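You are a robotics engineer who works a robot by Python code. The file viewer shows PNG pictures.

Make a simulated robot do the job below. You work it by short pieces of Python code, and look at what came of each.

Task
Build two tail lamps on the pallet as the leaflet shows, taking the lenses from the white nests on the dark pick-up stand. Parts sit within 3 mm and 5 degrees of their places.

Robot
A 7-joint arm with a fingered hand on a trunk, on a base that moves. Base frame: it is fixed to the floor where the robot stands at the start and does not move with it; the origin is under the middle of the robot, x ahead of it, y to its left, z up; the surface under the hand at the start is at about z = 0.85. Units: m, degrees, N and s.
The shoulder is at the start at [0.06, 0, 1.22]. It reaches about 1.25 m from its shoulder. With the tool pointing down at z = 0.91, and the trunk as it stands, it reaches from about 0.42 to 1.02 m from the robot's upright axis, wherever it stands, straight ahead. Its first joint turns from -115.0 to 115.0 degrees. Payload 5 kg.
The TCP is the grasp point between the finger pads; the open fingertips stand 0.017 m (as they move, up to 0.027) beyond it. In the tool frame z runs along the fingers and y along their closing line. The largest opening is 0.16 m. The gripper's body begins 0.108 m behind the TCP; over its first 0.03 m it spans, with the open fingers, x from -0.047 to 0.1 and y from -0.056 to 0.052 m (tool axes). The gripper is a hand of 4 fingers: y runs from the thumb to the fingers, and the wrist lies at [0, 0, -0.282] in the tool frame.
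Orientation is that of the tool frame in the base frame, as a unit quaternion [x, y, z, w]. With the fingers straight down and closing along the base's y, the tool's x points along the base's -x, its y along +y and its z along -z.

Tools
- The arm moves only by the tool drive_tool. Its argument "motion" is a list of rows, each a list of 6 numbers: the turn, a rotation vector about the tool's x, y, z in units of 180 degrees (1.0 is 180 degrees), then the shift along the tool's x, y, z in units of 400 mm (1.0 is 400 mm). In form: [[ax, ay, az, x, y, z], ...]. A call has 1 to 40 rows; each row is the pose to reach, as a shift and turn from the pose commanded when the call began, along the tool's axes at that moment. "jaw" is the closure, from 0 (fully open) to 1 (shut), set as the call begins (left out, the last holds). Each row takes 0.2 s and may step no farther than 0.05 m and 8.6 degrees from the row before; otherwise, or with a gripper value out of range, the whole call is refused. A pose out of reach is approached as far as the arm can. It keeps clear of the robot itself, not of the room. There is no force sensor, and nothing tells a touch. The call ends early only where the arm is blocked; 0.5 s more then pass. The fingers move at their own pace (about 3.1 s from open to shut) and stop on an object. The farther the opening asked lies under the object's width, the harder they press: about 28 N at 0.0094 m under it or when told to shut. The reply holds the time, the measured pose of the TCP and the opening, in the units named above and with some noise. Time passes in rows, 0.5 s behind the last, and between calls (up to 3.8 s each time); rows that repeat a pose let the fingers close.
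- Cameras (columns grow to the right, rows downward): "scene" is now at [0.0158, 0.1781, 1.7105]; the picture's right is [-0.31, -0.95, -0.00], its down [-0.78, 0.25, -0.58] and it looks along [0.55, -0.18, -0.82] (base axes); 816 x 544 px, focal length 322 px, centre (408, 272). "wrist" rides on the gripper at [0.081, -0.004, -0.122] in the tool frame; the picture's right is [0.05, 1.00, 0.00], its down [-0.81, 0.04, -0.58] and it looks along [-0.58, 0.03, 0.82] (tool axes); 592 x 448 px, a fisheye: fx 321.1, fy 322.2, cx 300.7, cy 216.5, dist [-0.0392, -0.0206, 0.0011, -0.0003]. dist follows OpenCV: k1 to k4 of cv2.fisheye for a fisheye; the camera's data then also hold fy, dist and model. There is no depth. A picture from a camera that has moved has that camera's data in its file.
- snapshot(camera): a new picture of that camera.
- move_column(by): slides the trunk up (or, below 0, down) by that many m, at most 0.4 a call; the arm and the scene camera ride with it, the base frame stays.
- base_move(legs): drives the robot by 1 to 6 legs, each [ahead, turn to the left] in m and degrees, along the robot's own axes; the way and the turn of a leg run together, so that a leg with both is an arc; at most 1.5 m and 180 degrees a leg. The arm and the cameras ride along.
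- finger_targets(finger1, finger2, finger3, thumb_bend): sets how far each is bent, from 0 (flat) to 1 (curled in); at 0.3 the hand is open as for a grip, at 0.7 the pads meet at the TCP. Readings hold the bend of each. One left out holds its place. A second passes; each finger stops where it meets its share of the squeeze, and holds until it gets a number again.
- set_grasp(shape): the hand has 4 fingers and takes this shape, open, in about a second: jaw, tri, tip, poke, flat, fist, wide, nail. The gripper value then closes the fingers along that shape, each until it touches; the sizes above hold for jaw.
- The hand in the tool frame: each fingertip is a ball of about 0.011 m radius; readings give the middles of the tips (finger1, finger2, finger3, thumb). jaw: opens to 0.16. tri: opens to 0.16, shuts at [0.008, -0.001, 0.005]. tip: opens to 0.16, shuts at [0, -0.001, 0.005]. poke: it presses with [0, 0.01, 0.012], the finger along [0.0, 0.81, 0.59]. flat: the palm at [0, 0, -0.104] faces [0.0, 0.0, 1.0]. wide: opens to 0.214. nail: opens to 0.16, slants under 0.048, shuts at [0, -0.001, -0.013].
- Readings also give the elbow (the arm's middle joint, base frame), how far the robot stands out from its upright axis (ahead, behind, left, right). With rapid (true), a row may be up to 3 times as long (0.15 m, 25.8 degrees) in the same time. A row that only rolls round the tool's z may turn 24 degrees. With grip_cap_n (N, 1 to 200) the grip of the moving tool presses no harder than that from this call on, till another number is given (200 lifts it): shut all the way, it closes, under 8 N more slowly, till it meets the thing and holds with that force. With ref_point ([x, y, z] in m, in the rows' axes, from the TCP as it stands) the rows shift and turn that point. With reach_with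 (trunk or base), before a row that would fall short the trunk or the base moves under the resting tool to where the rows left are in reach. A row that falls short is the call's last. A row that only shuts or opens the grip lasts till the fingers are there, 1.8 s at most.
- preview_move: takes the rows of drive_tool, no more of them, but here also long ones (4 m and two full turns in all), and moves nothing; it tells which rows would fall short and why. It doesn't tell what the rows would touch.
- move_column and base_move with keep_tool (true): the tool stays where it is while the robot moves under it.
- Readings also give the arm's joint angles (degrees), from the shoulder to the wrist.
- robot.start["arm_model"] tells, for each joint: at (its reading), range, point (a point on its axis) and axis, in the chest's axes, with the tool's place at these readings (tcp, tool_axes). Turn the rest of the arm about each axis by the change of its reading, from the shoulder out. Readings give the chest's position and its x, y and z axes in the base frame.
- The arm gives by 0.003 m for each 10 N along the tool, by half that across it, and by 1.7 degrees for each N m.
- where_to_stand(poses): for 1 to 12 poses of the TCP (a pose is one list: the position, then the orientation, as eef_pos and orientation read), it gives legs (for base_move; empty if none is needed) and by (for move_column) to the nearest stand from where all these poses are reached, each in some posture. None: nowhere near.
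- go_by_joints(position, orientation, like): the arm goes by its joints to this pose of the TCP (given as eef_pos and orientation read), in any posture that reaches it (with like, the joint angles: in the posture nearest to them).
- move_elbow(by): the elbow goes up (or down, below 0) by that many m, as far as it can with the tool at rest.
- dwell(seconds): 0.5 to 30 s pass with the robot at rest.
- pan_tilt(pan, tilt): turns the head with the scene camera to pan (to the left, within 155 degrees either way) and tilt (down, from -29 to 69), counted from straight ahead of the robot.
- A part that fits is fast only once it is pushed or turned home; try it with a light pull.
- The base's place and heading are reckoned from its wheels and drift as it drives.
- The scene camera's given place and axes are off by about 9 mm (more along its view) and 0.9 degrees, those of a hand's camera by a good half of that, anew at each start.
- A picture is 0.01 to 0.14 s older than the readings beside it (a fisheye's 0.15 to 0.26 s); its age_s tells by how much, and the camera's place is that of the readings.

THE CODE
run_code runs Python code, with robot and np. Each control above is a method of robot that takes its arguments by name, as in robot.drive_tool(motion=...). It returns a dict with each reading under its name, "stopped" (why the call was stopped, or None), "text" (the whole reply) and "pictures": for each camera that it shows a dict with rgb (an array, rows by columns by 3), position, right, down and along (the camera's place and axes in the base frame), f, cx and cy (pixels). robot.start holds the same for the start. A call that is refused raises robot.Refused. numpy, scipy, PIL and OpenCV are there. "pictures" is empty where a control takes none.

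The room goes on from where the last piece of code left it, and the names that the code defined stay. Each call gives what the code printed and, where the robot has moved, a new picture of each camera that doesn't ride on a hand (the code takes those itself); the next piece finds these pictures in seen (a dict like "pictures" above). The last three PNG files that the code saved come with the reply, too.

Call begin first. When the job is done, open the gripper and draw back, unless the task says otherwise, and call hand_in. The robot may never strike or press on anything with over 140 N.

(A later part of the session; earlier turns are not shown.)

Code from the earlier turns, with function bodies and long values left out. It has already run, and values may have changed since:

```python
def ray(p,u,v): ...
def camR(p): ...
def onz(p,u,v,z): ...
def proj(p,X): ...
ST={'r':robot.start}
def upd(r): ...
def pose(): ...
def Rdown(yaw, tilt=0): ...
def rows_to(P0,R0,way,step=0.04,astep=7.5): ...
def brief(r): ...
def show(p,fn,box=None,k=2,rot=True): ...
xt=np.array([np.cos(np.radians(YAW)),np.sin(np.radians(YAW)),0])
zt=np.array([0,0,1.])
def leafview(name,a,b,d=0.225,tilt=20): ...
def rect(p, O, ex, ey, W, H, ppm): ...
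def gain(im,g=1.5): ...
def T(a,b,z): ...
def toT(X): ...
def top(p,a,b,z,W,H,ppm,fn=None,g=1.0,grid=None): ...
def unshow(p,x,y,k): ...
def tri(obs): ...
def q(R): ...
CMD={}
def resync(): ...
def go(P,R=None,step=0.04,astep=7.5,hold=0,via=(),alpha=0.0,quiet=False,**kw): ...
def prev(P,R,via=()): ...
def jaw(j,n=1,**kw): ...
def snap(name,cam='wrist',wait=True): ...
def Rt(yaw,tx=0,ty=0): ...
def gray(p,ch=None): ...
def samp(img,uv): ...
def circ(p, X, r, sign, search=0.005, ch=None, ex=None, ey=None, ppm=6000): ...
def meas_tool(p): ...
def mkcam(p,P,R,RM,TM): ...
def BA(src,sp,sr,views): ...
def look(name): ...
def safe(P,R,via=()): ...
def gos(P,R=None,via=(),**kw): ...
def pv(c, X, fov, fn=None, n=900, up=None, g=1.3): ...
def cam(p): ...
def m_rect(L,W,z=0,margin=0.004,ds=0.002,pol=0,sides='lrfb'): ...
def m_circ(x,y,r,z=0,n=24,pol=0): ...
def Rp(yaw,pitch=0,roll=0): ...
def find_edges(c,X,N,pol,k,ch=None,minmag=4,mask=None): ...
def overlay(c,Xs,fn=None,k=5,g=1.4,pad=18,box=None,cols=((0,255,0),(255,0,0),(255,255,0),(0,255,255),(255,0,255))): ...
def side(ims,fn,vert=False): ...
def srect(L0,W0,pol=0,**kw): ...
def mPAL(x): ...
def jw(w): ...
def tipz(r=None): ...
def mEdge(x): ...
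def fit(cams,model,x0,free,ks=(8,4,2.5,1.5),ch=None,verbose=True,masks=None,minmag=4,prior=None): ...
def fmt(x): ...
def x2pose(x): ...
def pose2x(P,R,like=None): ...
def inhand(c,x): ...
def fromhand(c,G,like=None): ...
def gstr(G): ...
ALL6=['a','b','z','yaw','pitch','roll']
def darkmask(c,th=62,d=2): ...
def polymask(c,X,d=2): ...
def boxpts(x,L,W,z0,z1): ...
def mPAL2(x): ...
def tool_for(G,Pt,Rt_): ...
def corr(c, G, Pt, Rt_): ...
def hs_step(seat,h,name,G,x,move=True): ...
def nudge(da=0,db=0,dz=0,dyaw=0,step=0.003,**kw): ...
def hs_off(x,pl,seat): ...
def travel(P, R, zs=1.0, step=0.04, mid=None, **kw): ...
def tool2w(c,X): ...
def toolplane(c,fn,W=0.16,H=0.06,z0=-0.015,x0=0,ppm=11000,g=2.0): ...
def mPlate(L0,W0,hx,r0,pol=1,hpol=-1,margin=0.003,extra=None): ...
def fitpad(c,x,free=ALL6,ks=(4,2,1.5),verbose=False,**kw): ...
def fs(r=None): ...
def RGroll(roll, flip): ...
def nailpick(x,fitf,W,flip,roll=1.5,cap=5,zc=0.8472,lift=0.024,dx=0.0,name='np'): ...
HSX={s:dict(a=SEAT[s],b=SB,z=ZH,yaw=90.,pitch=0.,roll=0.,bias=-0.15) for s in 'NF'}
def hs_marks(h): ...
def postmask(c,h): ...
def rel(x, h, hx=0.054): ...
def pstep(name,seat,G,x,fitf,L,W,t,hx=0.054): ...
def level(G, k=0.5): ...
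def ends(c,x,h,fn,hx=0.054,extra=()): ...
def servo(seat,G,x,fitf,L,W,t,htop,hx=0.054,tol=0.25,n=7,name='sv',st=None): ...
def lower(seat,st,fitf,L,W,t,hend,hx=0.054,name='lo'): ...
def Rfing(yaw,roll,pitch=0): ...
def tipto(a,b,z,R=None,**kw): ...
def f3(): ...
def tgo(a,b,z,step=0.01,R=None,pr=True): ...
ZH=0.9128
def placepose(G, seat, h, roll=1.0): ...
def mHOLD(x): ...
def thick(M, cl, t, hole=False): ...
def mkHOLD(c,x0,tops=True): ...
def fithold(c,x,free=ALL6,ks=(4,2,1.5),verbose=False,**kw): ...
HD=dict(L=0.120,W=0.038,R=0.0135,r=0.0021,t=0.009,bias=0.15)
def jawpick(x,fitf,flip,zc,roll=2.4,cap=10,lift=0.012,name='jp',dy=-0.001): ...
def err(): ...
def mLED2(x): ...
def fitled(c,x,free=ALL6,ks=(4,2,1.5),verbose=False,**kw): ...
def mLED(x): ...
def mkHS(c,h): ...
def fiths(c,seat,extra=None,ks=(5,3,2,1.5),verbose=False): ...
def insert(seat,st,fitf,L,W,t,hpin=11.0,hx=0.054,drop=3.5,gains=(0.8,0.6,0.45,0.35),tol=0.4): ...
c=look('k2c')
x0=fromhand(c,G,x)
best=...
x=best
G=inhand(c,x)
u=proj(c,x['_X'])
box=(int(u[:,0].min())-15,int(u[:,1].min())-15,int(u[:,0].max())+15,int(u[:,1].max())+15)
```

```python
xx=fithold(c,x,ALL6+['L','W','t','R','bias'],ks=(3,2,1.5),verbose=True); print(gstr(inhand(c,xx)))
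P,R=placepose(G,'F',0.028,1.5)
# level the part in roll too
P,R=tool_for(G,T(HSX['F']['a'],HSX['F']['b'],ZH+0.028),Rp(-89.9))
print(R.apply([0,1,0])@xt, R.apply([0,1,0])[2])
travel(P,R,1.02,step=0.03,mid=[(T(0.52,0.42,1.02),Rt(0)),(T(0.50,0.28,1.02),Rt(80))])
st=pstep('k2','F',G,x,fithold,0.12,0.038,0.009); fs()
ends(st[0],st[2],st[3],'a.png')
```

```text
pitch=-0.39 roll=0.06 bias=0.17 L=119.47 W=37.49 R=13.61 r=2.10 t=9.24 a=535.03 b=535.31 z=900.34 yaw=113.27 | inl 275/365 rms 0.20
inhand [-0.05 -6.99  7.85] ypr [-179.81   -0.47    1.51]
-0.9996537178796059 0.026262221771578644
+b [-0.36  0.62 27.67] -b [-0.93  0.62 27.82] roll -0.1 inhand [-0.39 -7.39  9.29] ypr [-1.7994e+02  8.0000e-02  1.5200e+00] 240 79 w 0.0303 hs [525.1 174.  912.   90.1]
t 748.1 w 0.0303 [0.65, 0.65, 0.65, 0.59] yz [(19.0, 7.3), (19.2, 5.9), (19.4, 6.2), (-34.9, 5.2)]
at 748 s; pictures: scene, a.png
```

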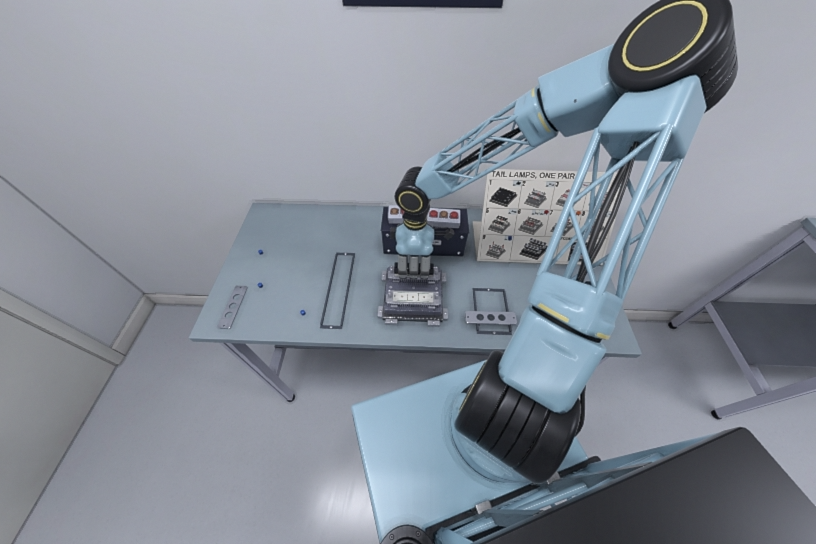

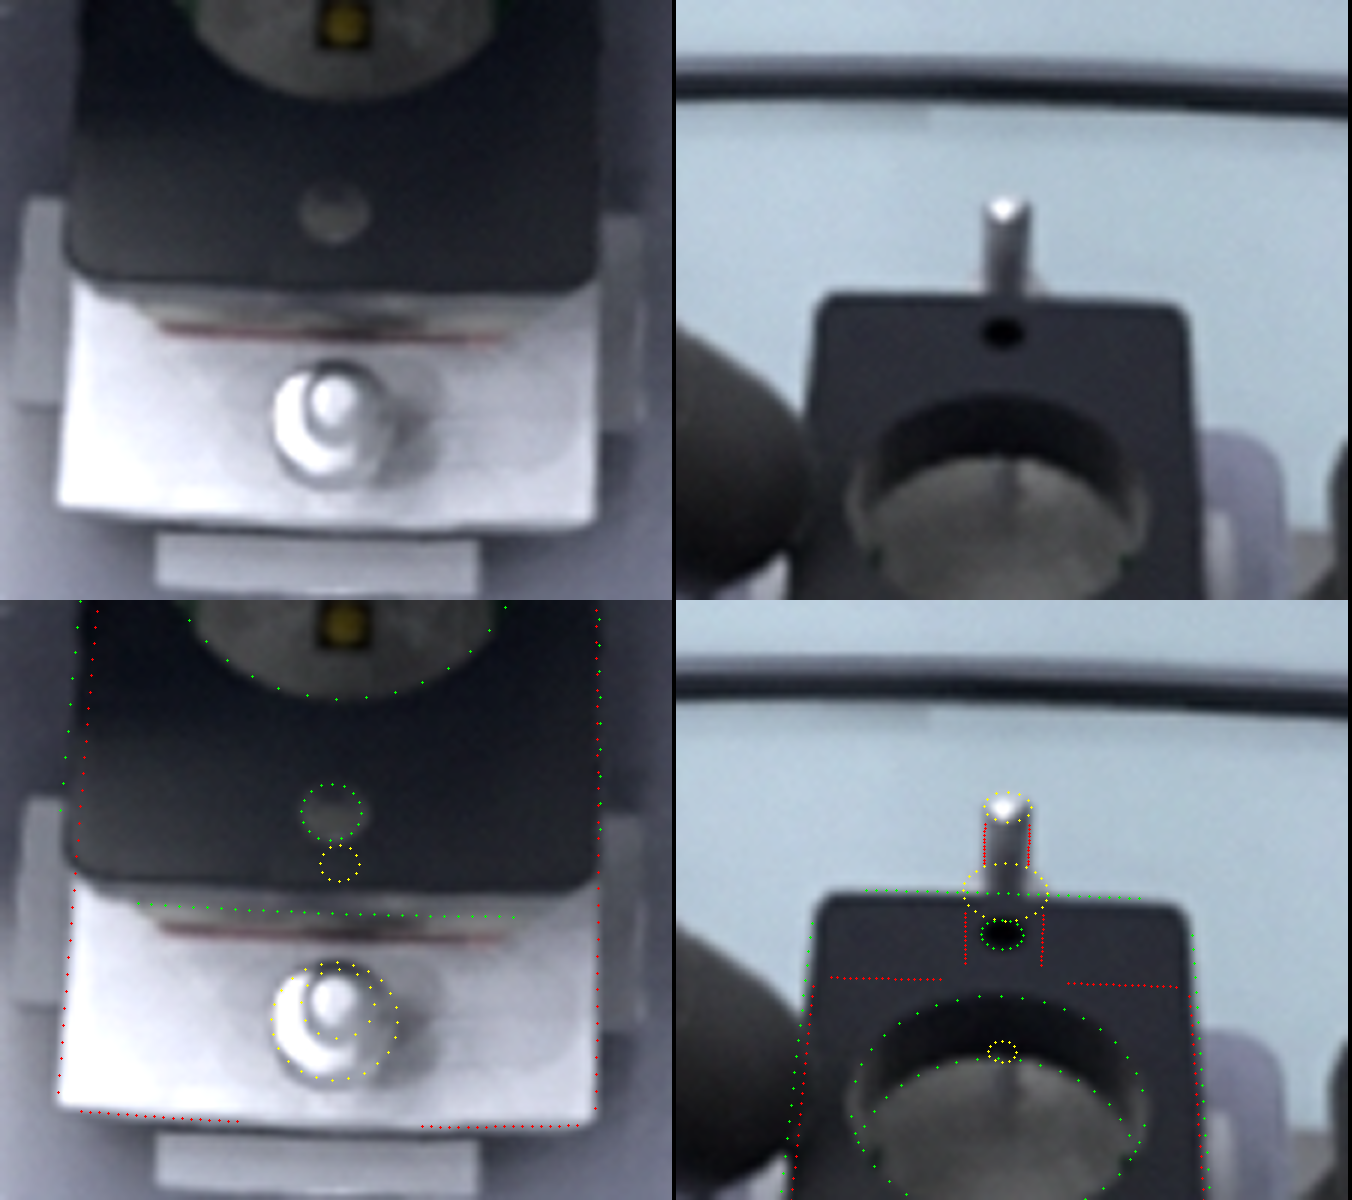

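```python
HD.update(L=0.1195,W=0.0375,R=0.0136,t=0.0092,r=0.0022); st[2].update(HD)
st=insert('F',st,fithold,0.12,0.038,0.009,gains=(0.8,0.7,0.6)); fs()
ends(st[0],st[2],st[3],'a.png')
```

```text
+b [ 0.83 -0.41 22.62] -b [ 1.3  -0.41 23.1 ] roll -0.3 inhand [-0.21 -7.46  8.76] ypr [-1.7991e+02 -1.6000e-01  1.2600e+00] 229 82 w 0.0299 hs [524.8 174.5 912.5  90.3]
+b [ 1.11 -2.66 23.96] -b [ 1.95 -2.3  32.64] roll 3.4 inhand [ 1.73 -7.06  2.87] ypr [-179.57   -4.46    4.81] 91 76 w 0.0262 hs [523.8 174.6 911.1  90.2]
+b [-3.25 -2.34 22.59] -b [ 2.51 -1.98 29.1 ] roll 11.7 inhand [ 1.59 -5.19  3.74] ypr [-176.91   -3.32   12.98] 114 89 w 0.0264 hs [524.2 174.6 911.9  90. ]
!! None err [0.0019 0.0011 0.0083] [-0.21 -0.23  0.24]
+b [-6.36 -2.94 16.18] -b [ 2.39 -1.06 34.15] roll -3.8 inhand [ 4.34 -5.82 -1.15] ypr [-175.18   -9.48   -2.56] 97 126 w 0.0224 hs [524.3 174.6 912.9  90.1]
t 753.5 w 0.0224 [0.71, 0.67, 0.68, 0.62] yz [(11.7, 3.9), (16.0, 6.7), (14.9, 6.2), (-25.5, 1.6)]
at 754 s; pictures: scene, a.png
```

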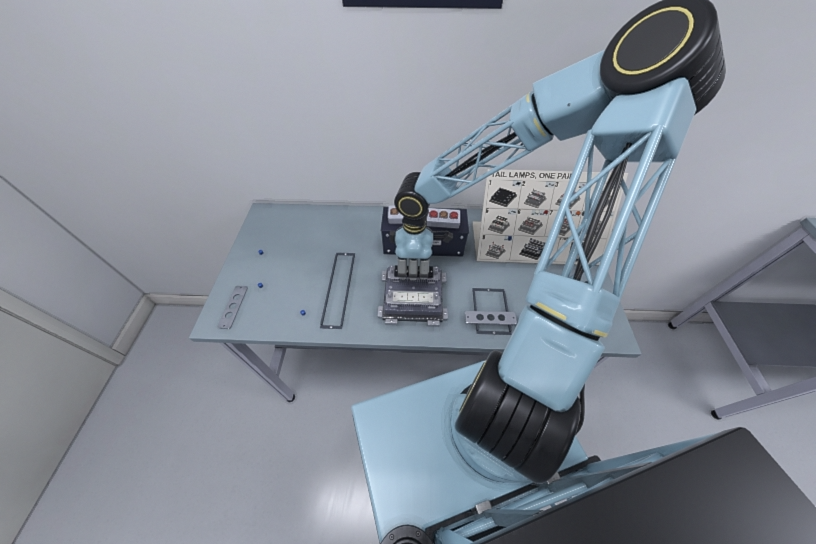

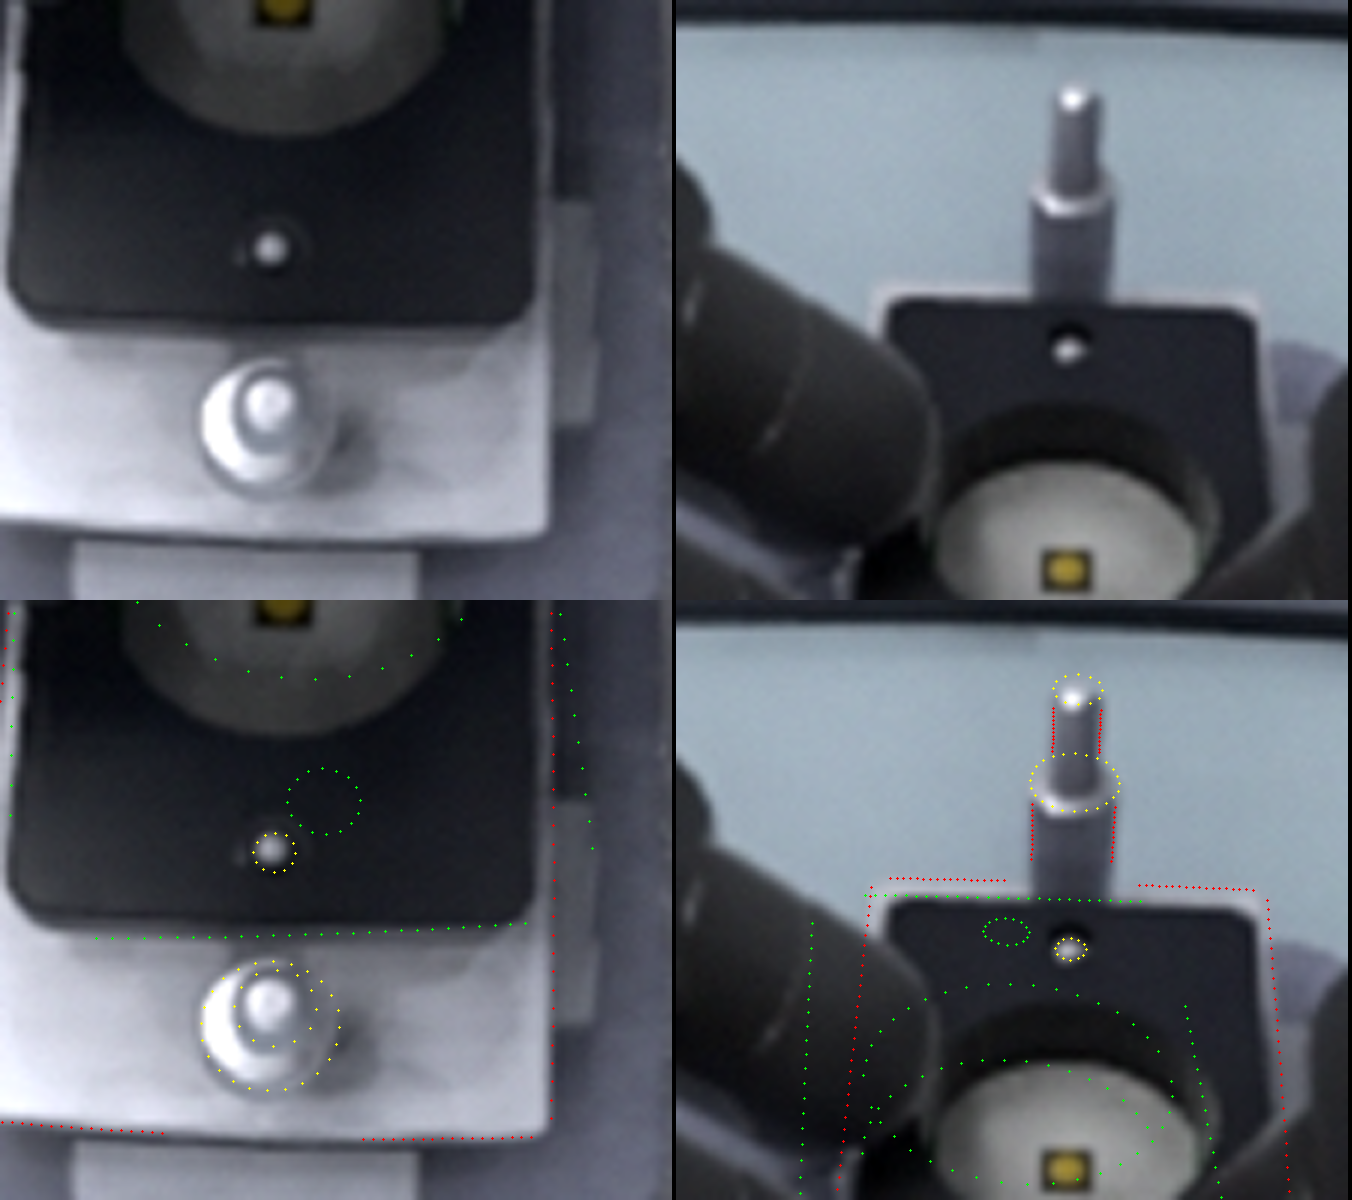

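```python
go(CMD['P']+0.010*zt,step=0.004)
jaw(jw(0.05),2); go(CMD['P']+0.015*zt,step=0.005)
go(T(0.5243,0.1745,CMD['P'][2]+0.005),Rt(90),step=0.01)
c=look('k2r'); x=dict(HD,a=0.5243,b=0.1745,z=ZH+0.0128,yaw=90.1)
x=fithold(c,x,['a','b','z','yaw'],ks=(6,3,2,1.5)); x=fithold(c,x,ALL6,ks=(3,2,1.5),verbose=True)
h=fiths(c,'F',polymask(c,boxpts(x,0.12,0.038,0,-0.009),2),verbose=True); print(rel(x,h).round(2))
ends(c,x,h,'a.png'); show(c,'b.png')
```

```text
pitch=0.31 roll=-0.01 bias=0.15 L=119.50 W=37.50 R=13.60 r=2.20 t=9.20 a=524.60 b=174.43 z=926.89 yaw=89.72 | inl 261/360 rms 0.22
pitch=0.00 roll=0.00 bias=-0.15 a=524.43 b=174.66 z=913.16 yaw=89.84 | inl 128/318 rms 0.20
[[ 0.28 -0.23 13.44]
 [ 0.06 -0.23 14.02]]
at 763 s; pictures: scene, a.png, b.png
```

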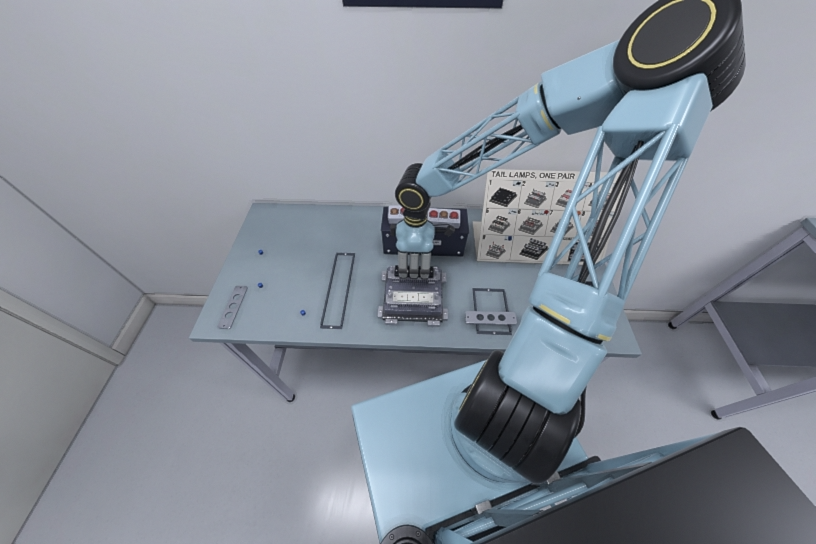

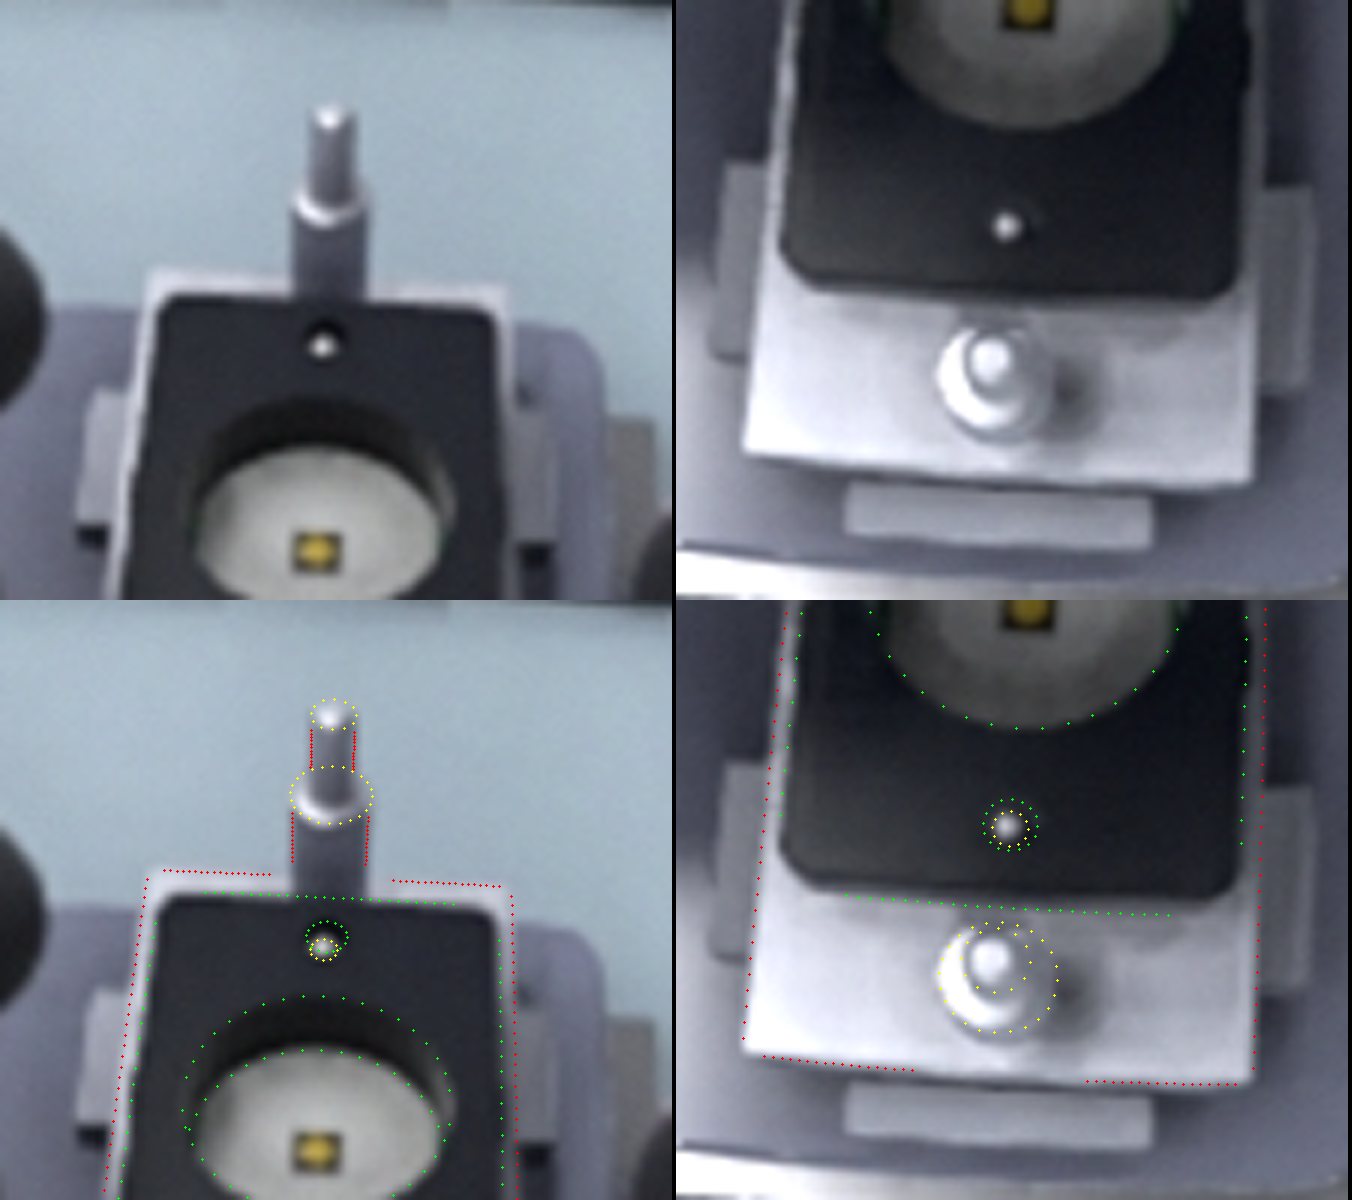

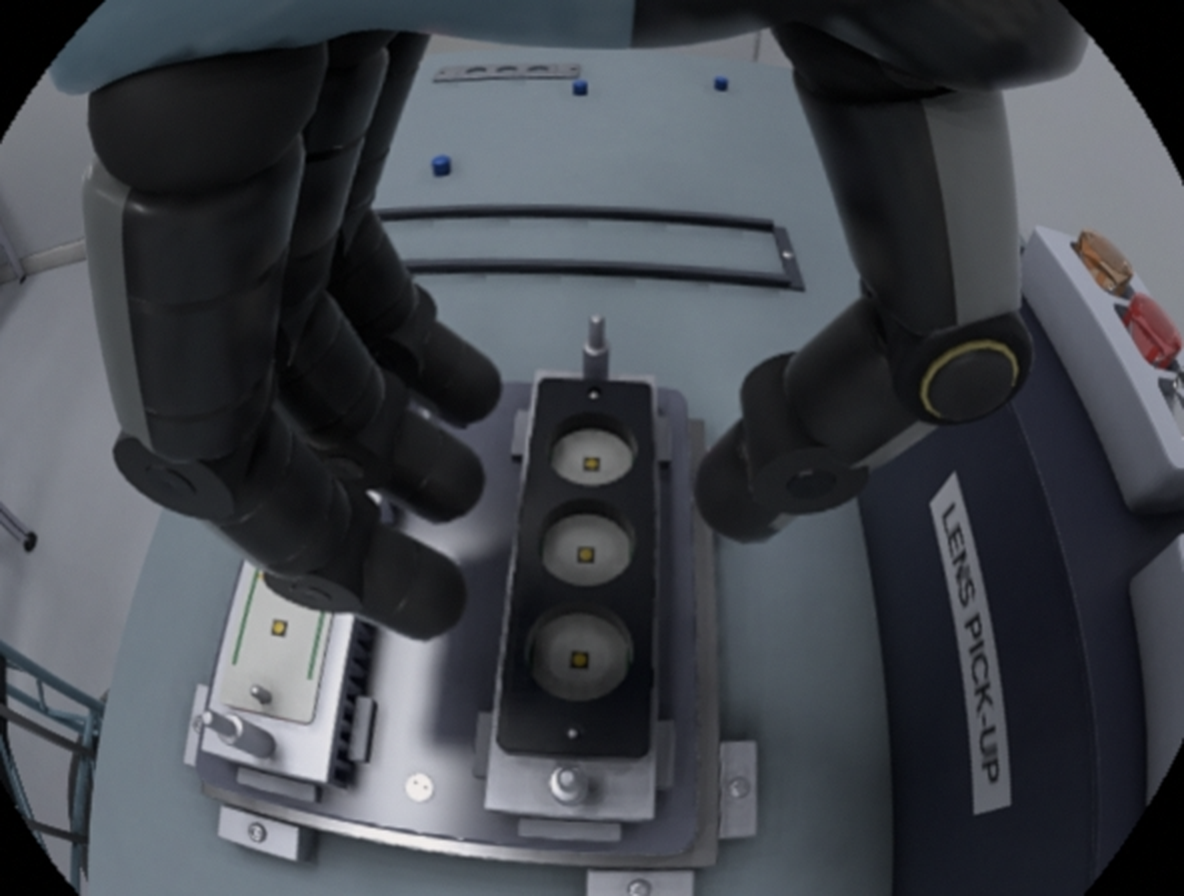

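```python
HD.update(t=0.0095)
def insert(seat,st,fitf,L,W,t,hpin=11.0,hx=0.054,drop=3.5,gains=(0.8,0.7,0.6,0.5),tol=0.4):
    htop=hpin+t*1000+1.5; n0=st[2]['_n']; G0=st[1]; w0=ST['r']['width']
    def bad(st): 
        b=st[2]['_n']<0.72*n0 or np.linalg.norm(st[1][0]-G0[0])>0.002 or abs(ST['r']['width']-w0)>0.0015
        if b: print('GUARD: fit or grip changed')
        return b
    for i,g in enumerate(gains):
        c,G,x,h,d=st; m=d.mean(0); dy=np.degrees((d[0,0]-d[1,0])/(2000*hx))
        if i>0 and np.abs(d[:,0]).max()<tol and abs(m[1])<tol and abs(m[2]-htop)<1.0: break
        nudge(-g*m[0],-g*m[1],0.85*(htop-m[2]),g*dy if abs(dy)>0.1 else 0); st=pstep('sv',seat,G,x,fitf,L,W,t,hx)
        if bad(st): return st
    c,G,x,h,d=st; m=d.mean(0)
    if np.abs(d[:,:2]).max()>0.8: print('not lined up'); return st
    nudge(-0.6*m[0],-0.6*m[1],htop-drop-m[2]); return pstep('ins',seat,G,x,fitf,L,W,t,hx)
go(T(0.50,0.1745,1.03),step=0.03)
go(T(0.47,0.0,1.03),Rt(20)); go(T(0.47,-0.2,1.02),Rt(0)); go(T(0.491,-0.40,1.0),Rt(0))
upd(robot.set_grasp(shape='nail')); jaw(jw(0.047),3,grip_cap_n=2.5)
go(T(0.491,-0.40,0.90),step=0.02)
c=look('k1e'); x=dict(HD,a=0.491,b=-0.400,z=0.8605,yaw=0)
x=fithold(c,x,['a','b','z','yaw'],ks=(8,4,2,1.5),verbose=True); overlay(c,[x['_X']],'a.png',k=3,g=2); fs()
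```

```text
pitch=0.00 roll=0.00 bias=0.15 L=119.50 W=37.50 R=13.60 r=2.20 t=9.50 a=490.82 b=-399.47 z=861.40 yaw=-0.15 | inl 277/358 rms 0.25
t 776.5 w 0.0483 [0.02, 0.62, 0.01, 0.46] yz [(122.8, -12.8), (34.1, -11.9), (125.4, -14.8), (-35.9, -12.9)]
at 776 s; pictures: scene, a.png
```

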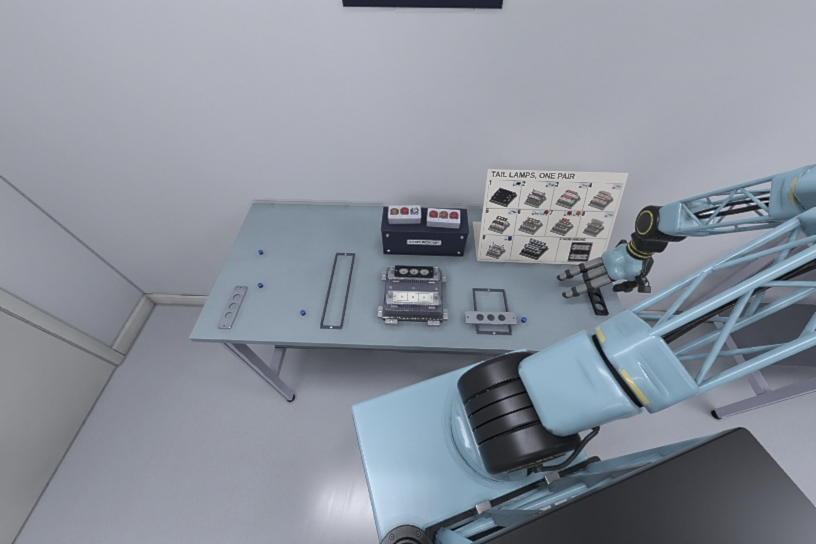

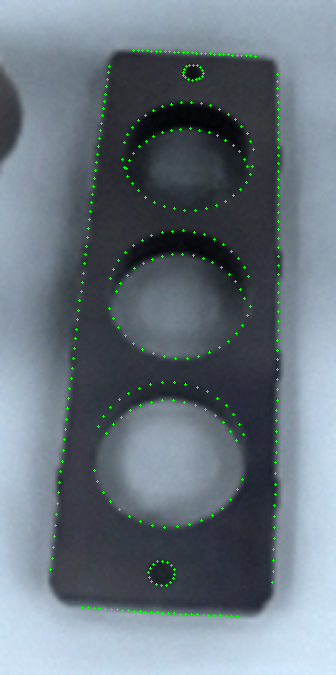

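```python
go(T(x['a'],x['b'],0.868),Rt(x['yaw']),step=0.01)
c,x,G=nailpick(x,fithold,0.043,0,cap=2.5,lift=0.010)
for i in range(2):
    upd(robot.dwell(seconds=4)); c=look('k1f'); x=fithold(c,fromhand(c,G,x),ALL6,ks=(6,3,2,1.5)); G=inhand(c,x); print(gstr(G),x['_n']); fs()
overlay(c,[x['_X']],'a.png',k=3,g=2,pad=50)
```

```text
down inhand [ -0.02  -0.29 -12.39] ypr [ 0.33 -0.06 -1.21] 0.8488
t 781.7 w 0.0483 [0.02, 0.62, 0.01, 0.46] yz [(122.8, -12.8), (34.1, -11.9), (125.4, -14.8), (-35.9, -12.9)]
t 783.4 w 0.0342 [0.07, 0.67, 0.09, 0.5] yz [(118.6, -9.1), (26.6, -11.6), (116.9, -8.7), (-30.9, -15.2)]
pitch=0.39 roll=0.28 bias=0.15 L=119.50 W=37.50 R=13.60 r=2.20 t=9.50 a=491.88 b=-402.06 z=862.63 yaw=-0.01 | inl 275/367 rms 0.22
shut inhand [  0.54  -1.65 -13.07] ypr [ 0.29  0.44 -1.25]
t 783.9 w 0.0341 [0.1, 0.67, 0.1, 0.5] yz [(115.9, -7.2), (26.6, -11.6), (115.3, -6.9), (-30.9, -15.2)]
pitch=0.37 roll=1.06 bias=0.15 L=119.50 W=37.50 R=13.60 r=2.20 t=9.50 a=490.14 b=-400.34 z=869.76 yaw=-0.04 | inl 274/366 rms 0.22
up inhand [  0.59  -1.89 -12.76] ypr [ 0.25  0.35 -0.32]
t 785.3 w 0.0338 [0.12, 0.67, 0.12, 0.5] yz [(114.5, -5.9), (26.6, -11.6), (113.2, -5.6), (-31.1, -13.5)]
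inhand [  0.57  -1.9  -12.76] ypr [ 0.25  0.36 -0.21] 281
t 789.8 w 0.0338 [0.12, 0.67, 0.12, 0.5] yz [(114.5, -5.9), (26.6, -11.6), (113.2, -5.6), (-31.1, -13.5)]
inhand [  0.57  -1.87 -12.73] ypr [ 0.25  0.32 -0.29] 277
t 794.3 w 0.0338 [0.12, 0.67, 0.12, 0.5] yz [(114.5, -5.9), (26.6, -11.6), (113.2, -5.6), (-31.1, -13.5)]
at 794 s; pictures: scene, a.png
```

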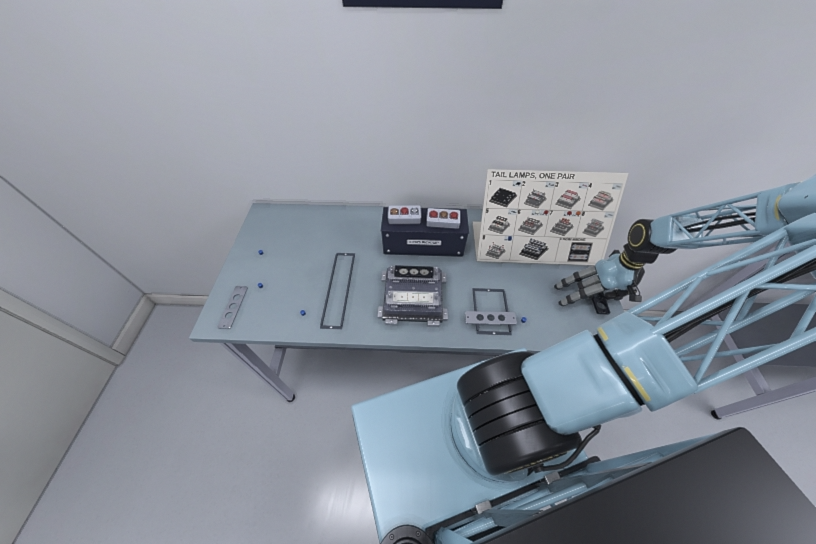

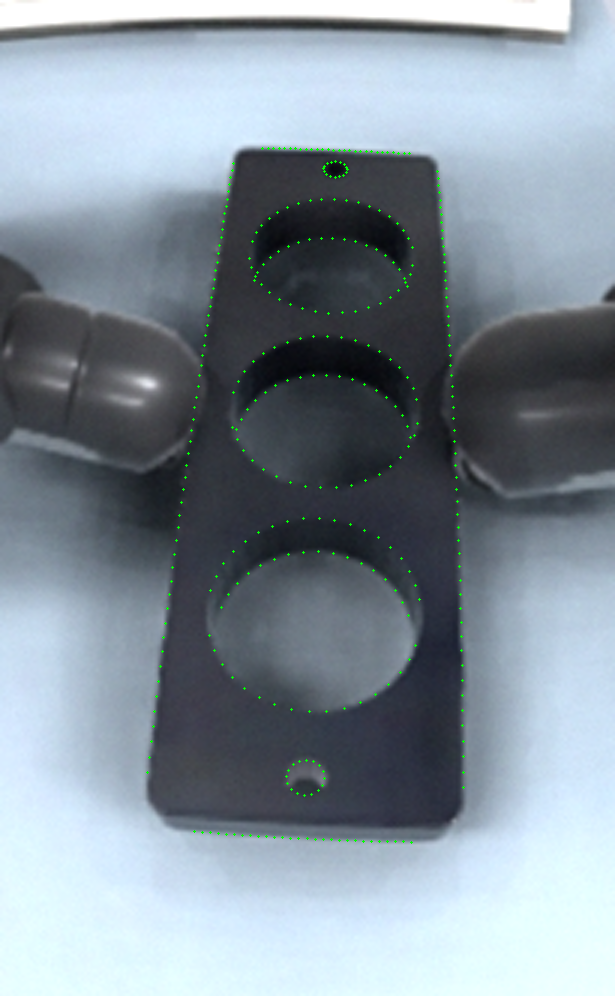

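```python
P,R=placepose(G,'N',0.029,0.8)
travel(P,R,1.0,step=0.03,mid=[(T(0.47,-0.2,1.0),Rt(0)),(T(0.45,0.0,1.0),Rt(20)),(T(0.44,0.15,1.0),Rt(85))])
st=pstep('k1','N',G,x,fithold,0.12,0.038,0.0095); fs()
ends(st[0],st[2],st[3],'a.png')
```

```text
+b [ 0.17 -2.15 29.96] -b [ 0.1  -2.15 29.34] roll -0.3 inhand [  0.36  -1.56 -11.86] ypr [ 0.27  0.21 -0.96] 270 80 w 0.0329 hs [436.3 175.3 911.2  90.2]
t 801.6 w 0.0329 [0.12, 0.67, 0.12, 0.5] yz [(114.5, -5.9), (26.2, -11.2), (113.2, -5.6), (-31.1, -13.5)]
at 802 s; pictures: scene, a.png
```

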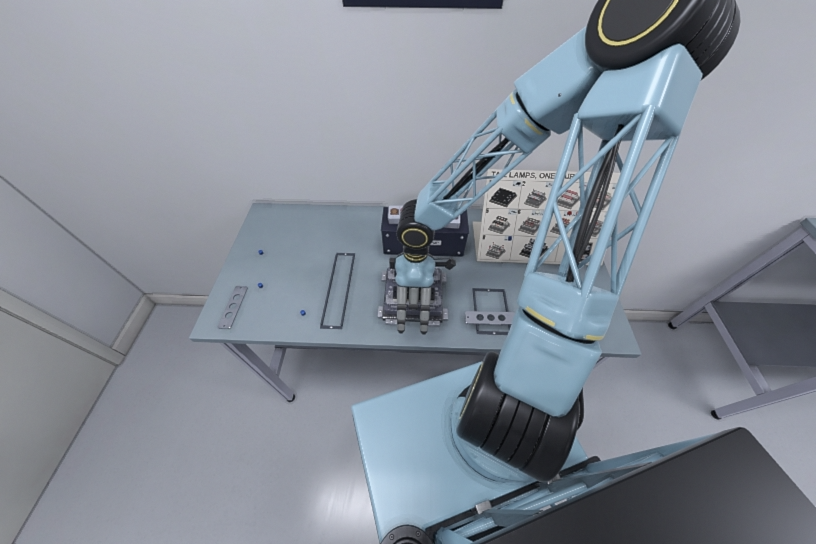

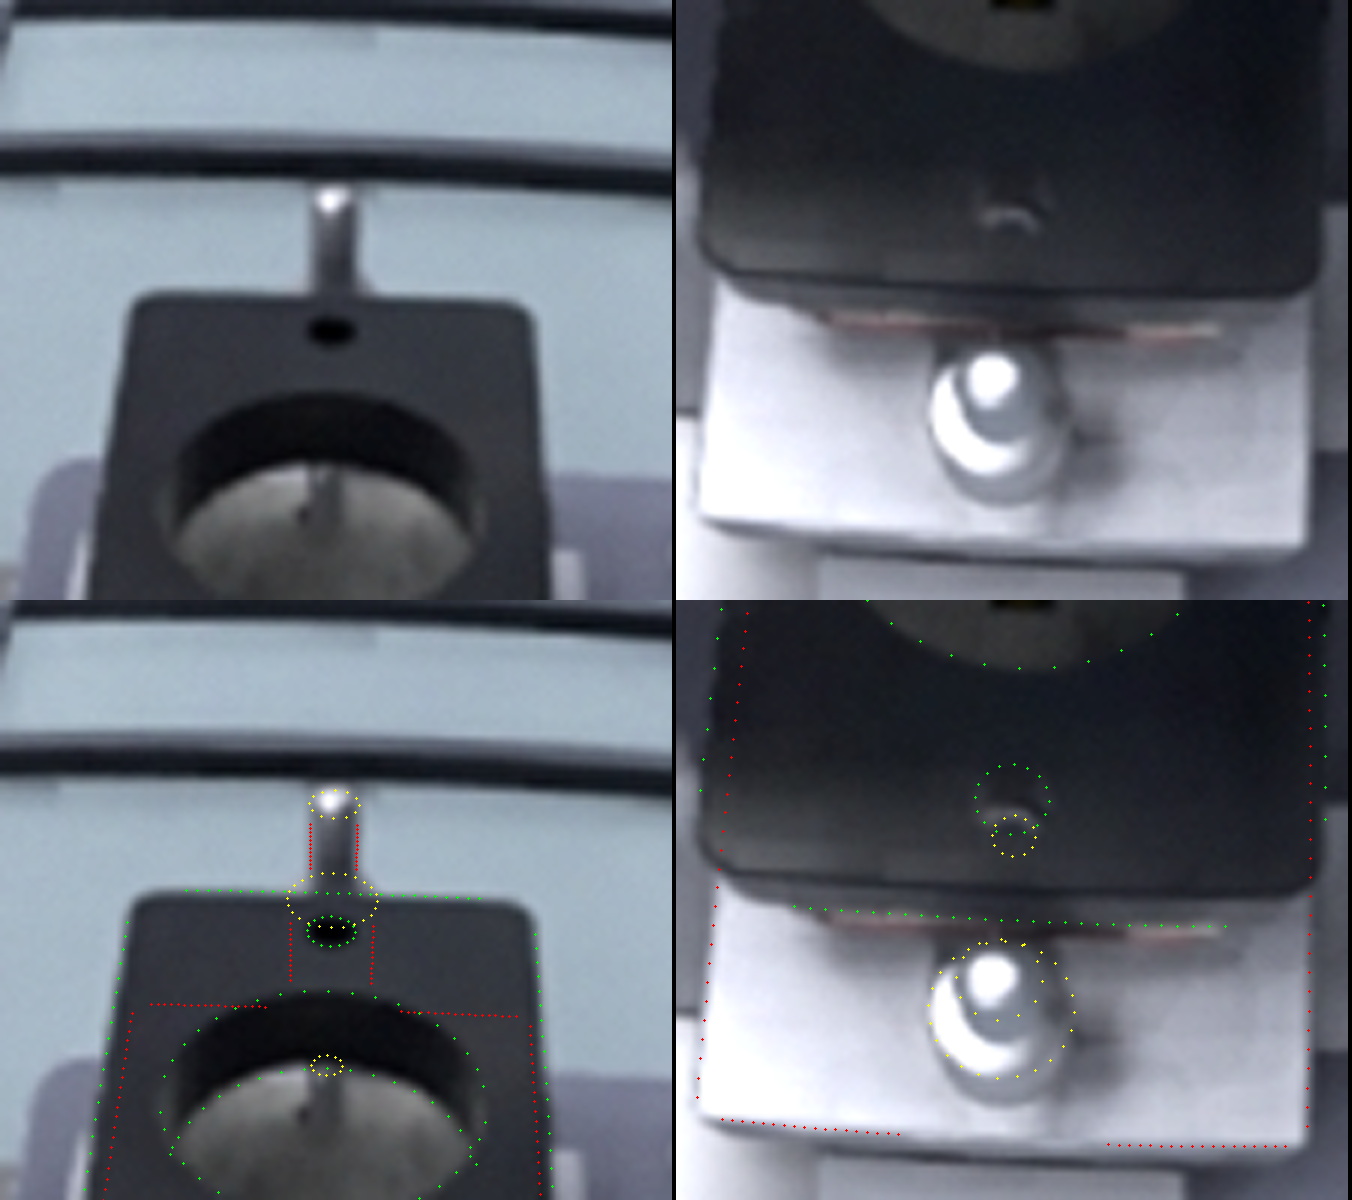

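```python
nudge(-0.1,1.6,-5.5); st=pstep('sv','N',st[1],st[2],fithold,0.12,0.038,0.0095)
m=st[4].mean(0); nudge(-0.7*m[0],-0.7*m[1],22.8-m[2]); st=pstep('sv','N',st[1],st[2],fithold,0.12,0.038,0.0095)
ends(st[0],st[2],st[3],'a.png')
```

```text
+b [ 0.43  0.25 24.14] -b [ 0.36  0.25 24.37] roll -0.2 inhand [  0.47  -1.58 -12.  ] ypr [ 0.29  0.23 -0.88] 245 74 w 0.0329 hs [435.6 174.8 911.8  90.1]
+b [-0.34 -0.55 22.46] -b [-0.65 -0.55 22.33] roll -0.1 inhand [  0.38  -1.49 -11.85] ypr [ 0.18 -0.03 -0.83] 248 76 w 0.0329 hs [436.3 175.5 912.   90.1]
at 804 s; pictures: scene, a.png
```

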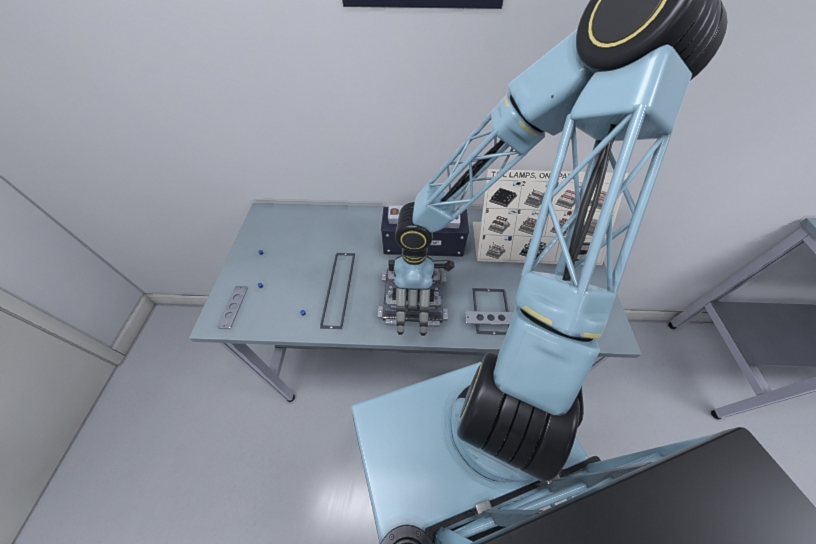

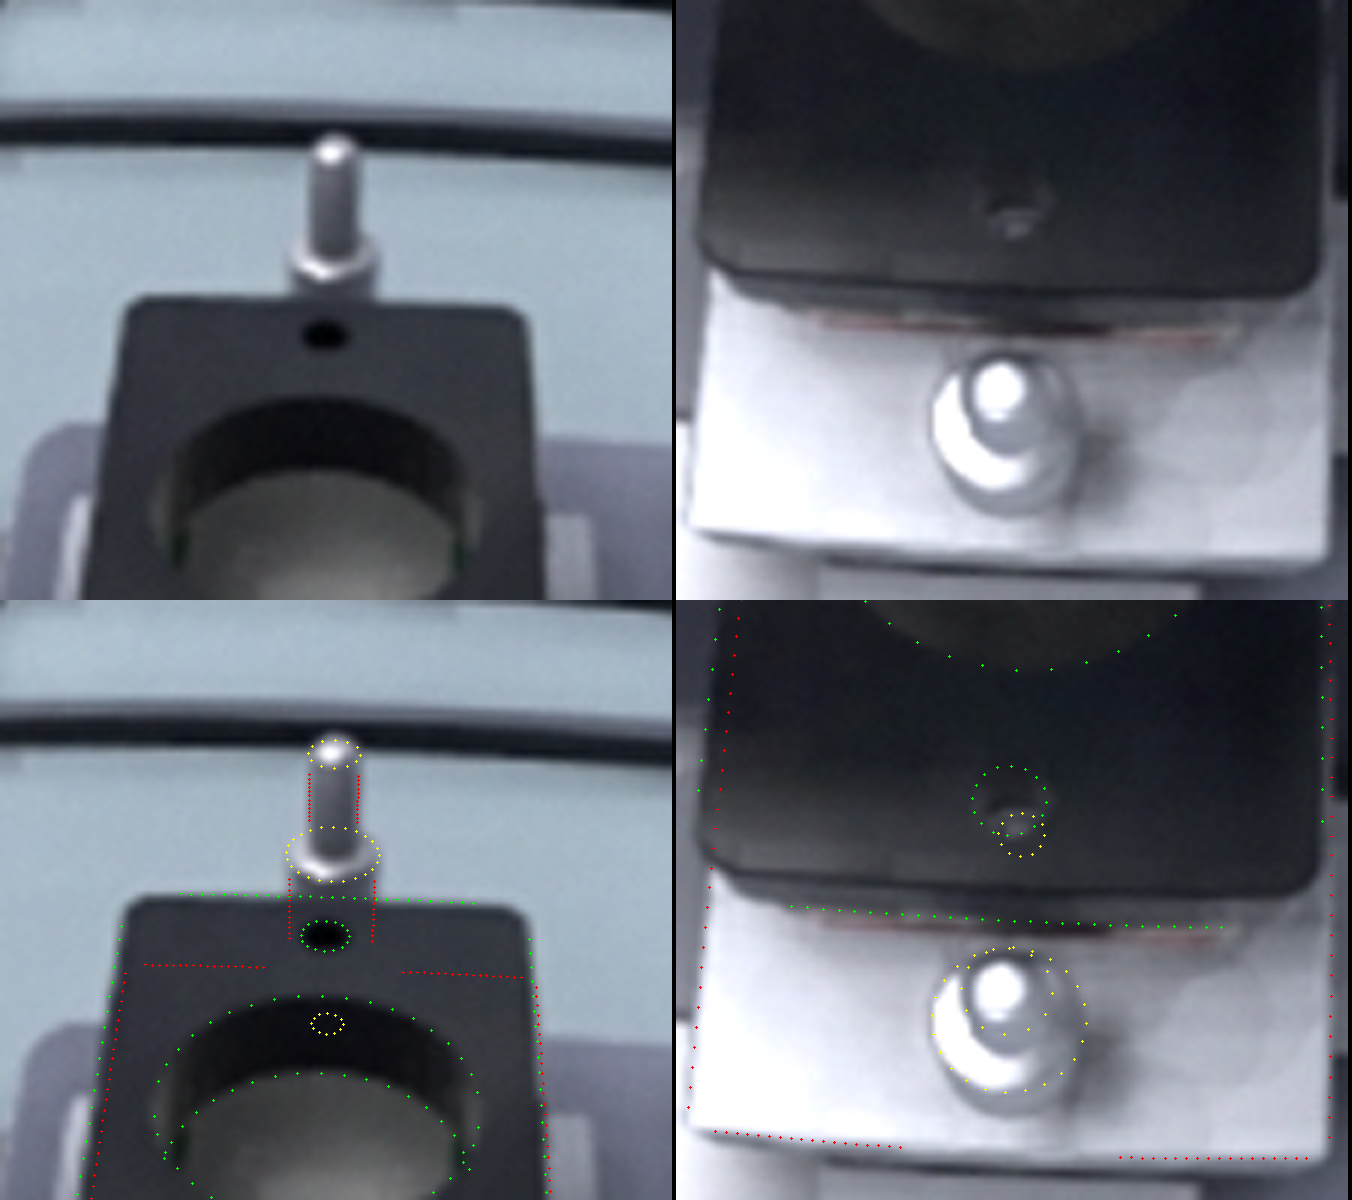

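```python
nudge(0.4,0.3,0,0.05); st=pstep('sv','N',st[1],st[2],fithold,0.12,0.038,0.0095)
m=st[4].mean(0)
if np.abs(st[4][:,:2]).max()<0.7:
    nudge(-0.5*m[0],-0.5*m[1],-3.5); st=pstep('sv','N',st[1],st[2],fithold,0.12,0.038,0.0095)
ends(st[0],st[2],st[3],'a.png')
```

```text
+b [-0.36 -0.55 22.79] -b [-0.57 -0.55 22.5 ] roll -0.3 inhand [  0.88  -1.49 -11.94] ypr [ 0.25 -0.08 -1.07] 250 71 w 0.0329 hs [436.5 175.5 911.7  90.1]
+b [-0.16 -1.48 22.95] -b [ 0.16 -1.44 19.96] roll 0.5 inhand [  2.    -1.5  -13.59] ypr [ 0.59 -1.45 -0.23] 233 73 w 0.0334 hs [436.9 174.2 913.3  90.2]
at 806 s; pictures: scene, a.png
```

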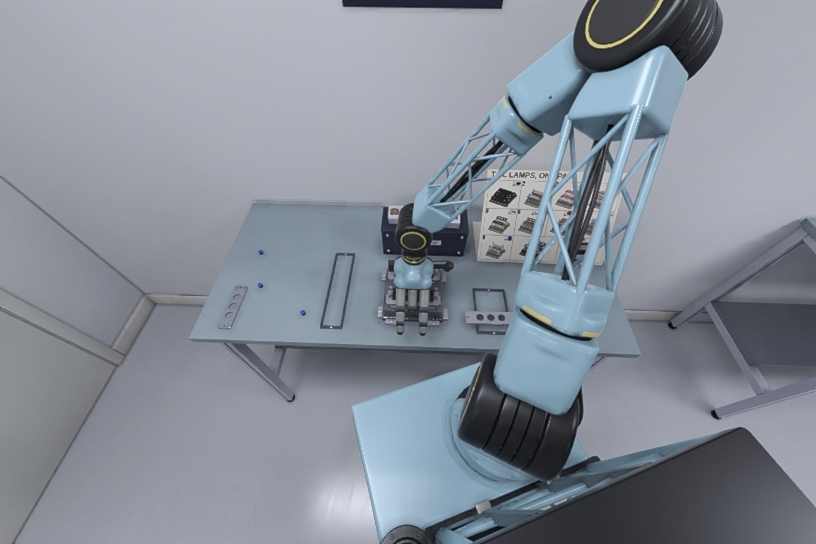

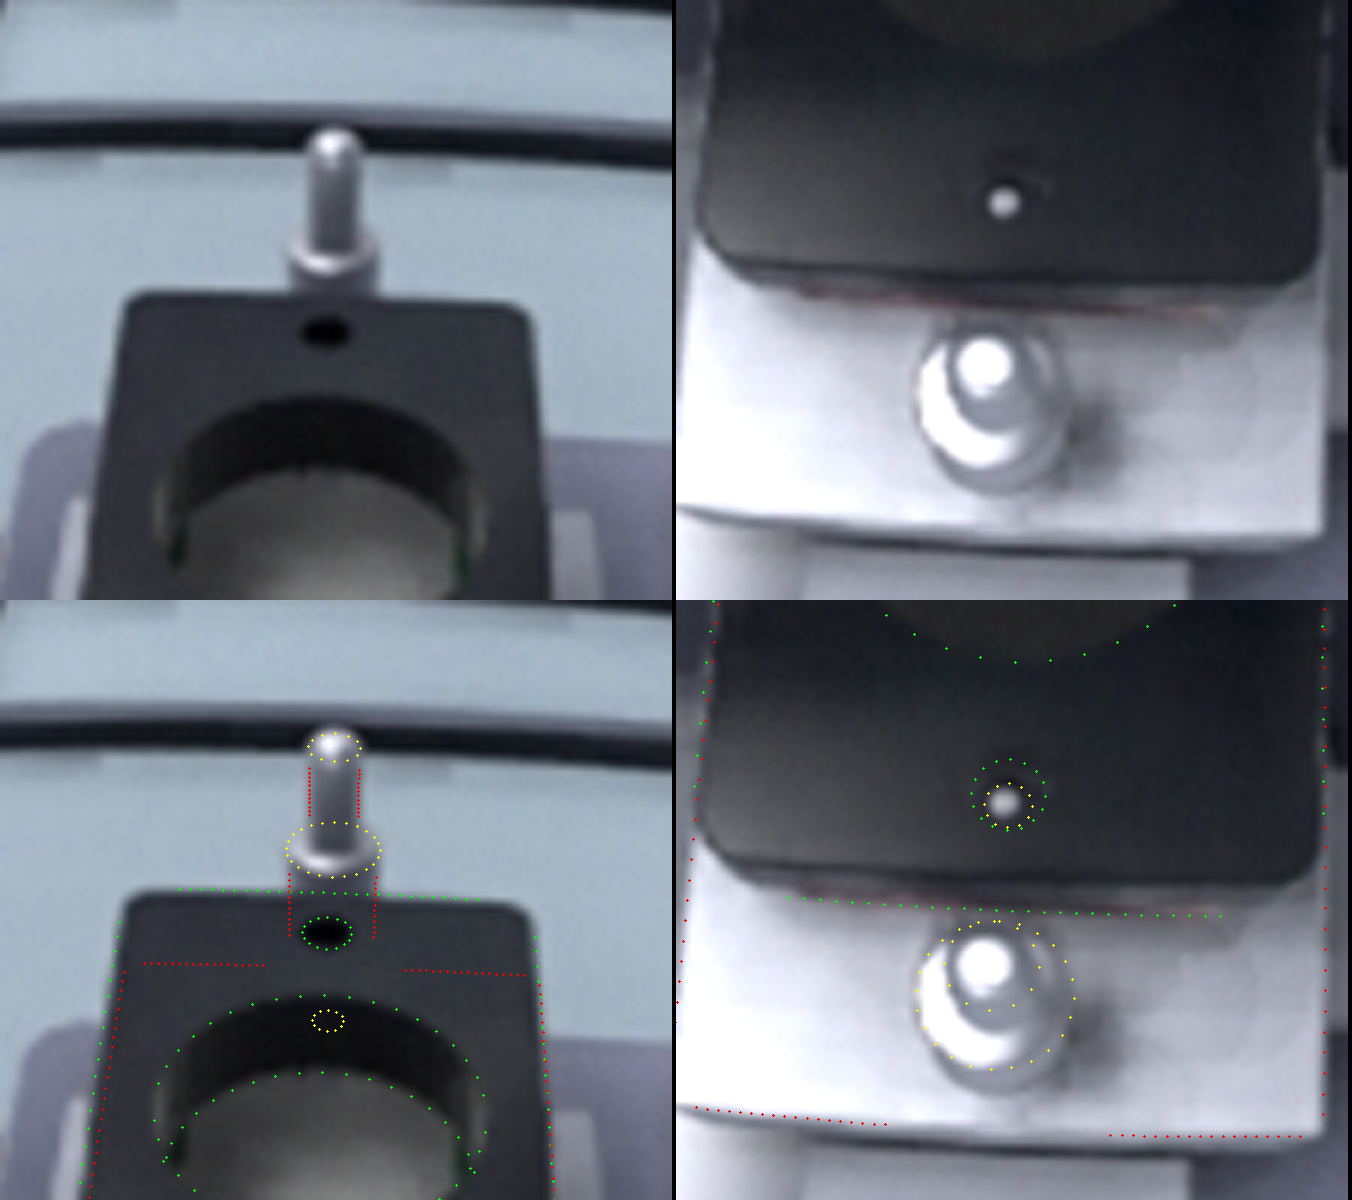

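```python
nudge(0,0,3.5); st=pstep('sv','N',st[1],st[2],fithold,0.12,0.038,0.0095)
nudge(0,1.3,0); st=pstep('sv','N',st[1],st[2],fithold,0.12,0.038,0.0095)
c,G,x,h,d=st
P,R=x2pose(x); bot=P+R.apply(np.vstack([m_circ(s*0.054,0,0.0022,-0.01,16)[:,:3] for s in(1,-1)]))
ends(st[0],st[2],st[3],'a.png',extra=[bot])
overlay(c,[x['_X'],h['_X']],'b.png',k=4,g=2.2)
```

```text
+b [ 0.05  0.24 23.64] -b [ 0.    0.24 22.63] roll 0.5 inhand [  0.96  -1.6  -12.  ] ypr [ 0.25 -0.5  -0.16] 252 73 w 0.0329 hs [436.3 175.3 911.7  90. ]
+b [ 0.38  1.63 22.72] -b [ 0.24  1.64 23.07] roll 0.7 inhand [  0.92  -1.64 -11.91] ypr [ 0.26  0.37 -0.04] 260 64 w 0.0329 hs [435.8 175.3 912.   90.2]
at 808 s; pictures: scene, a.png, b.png
```

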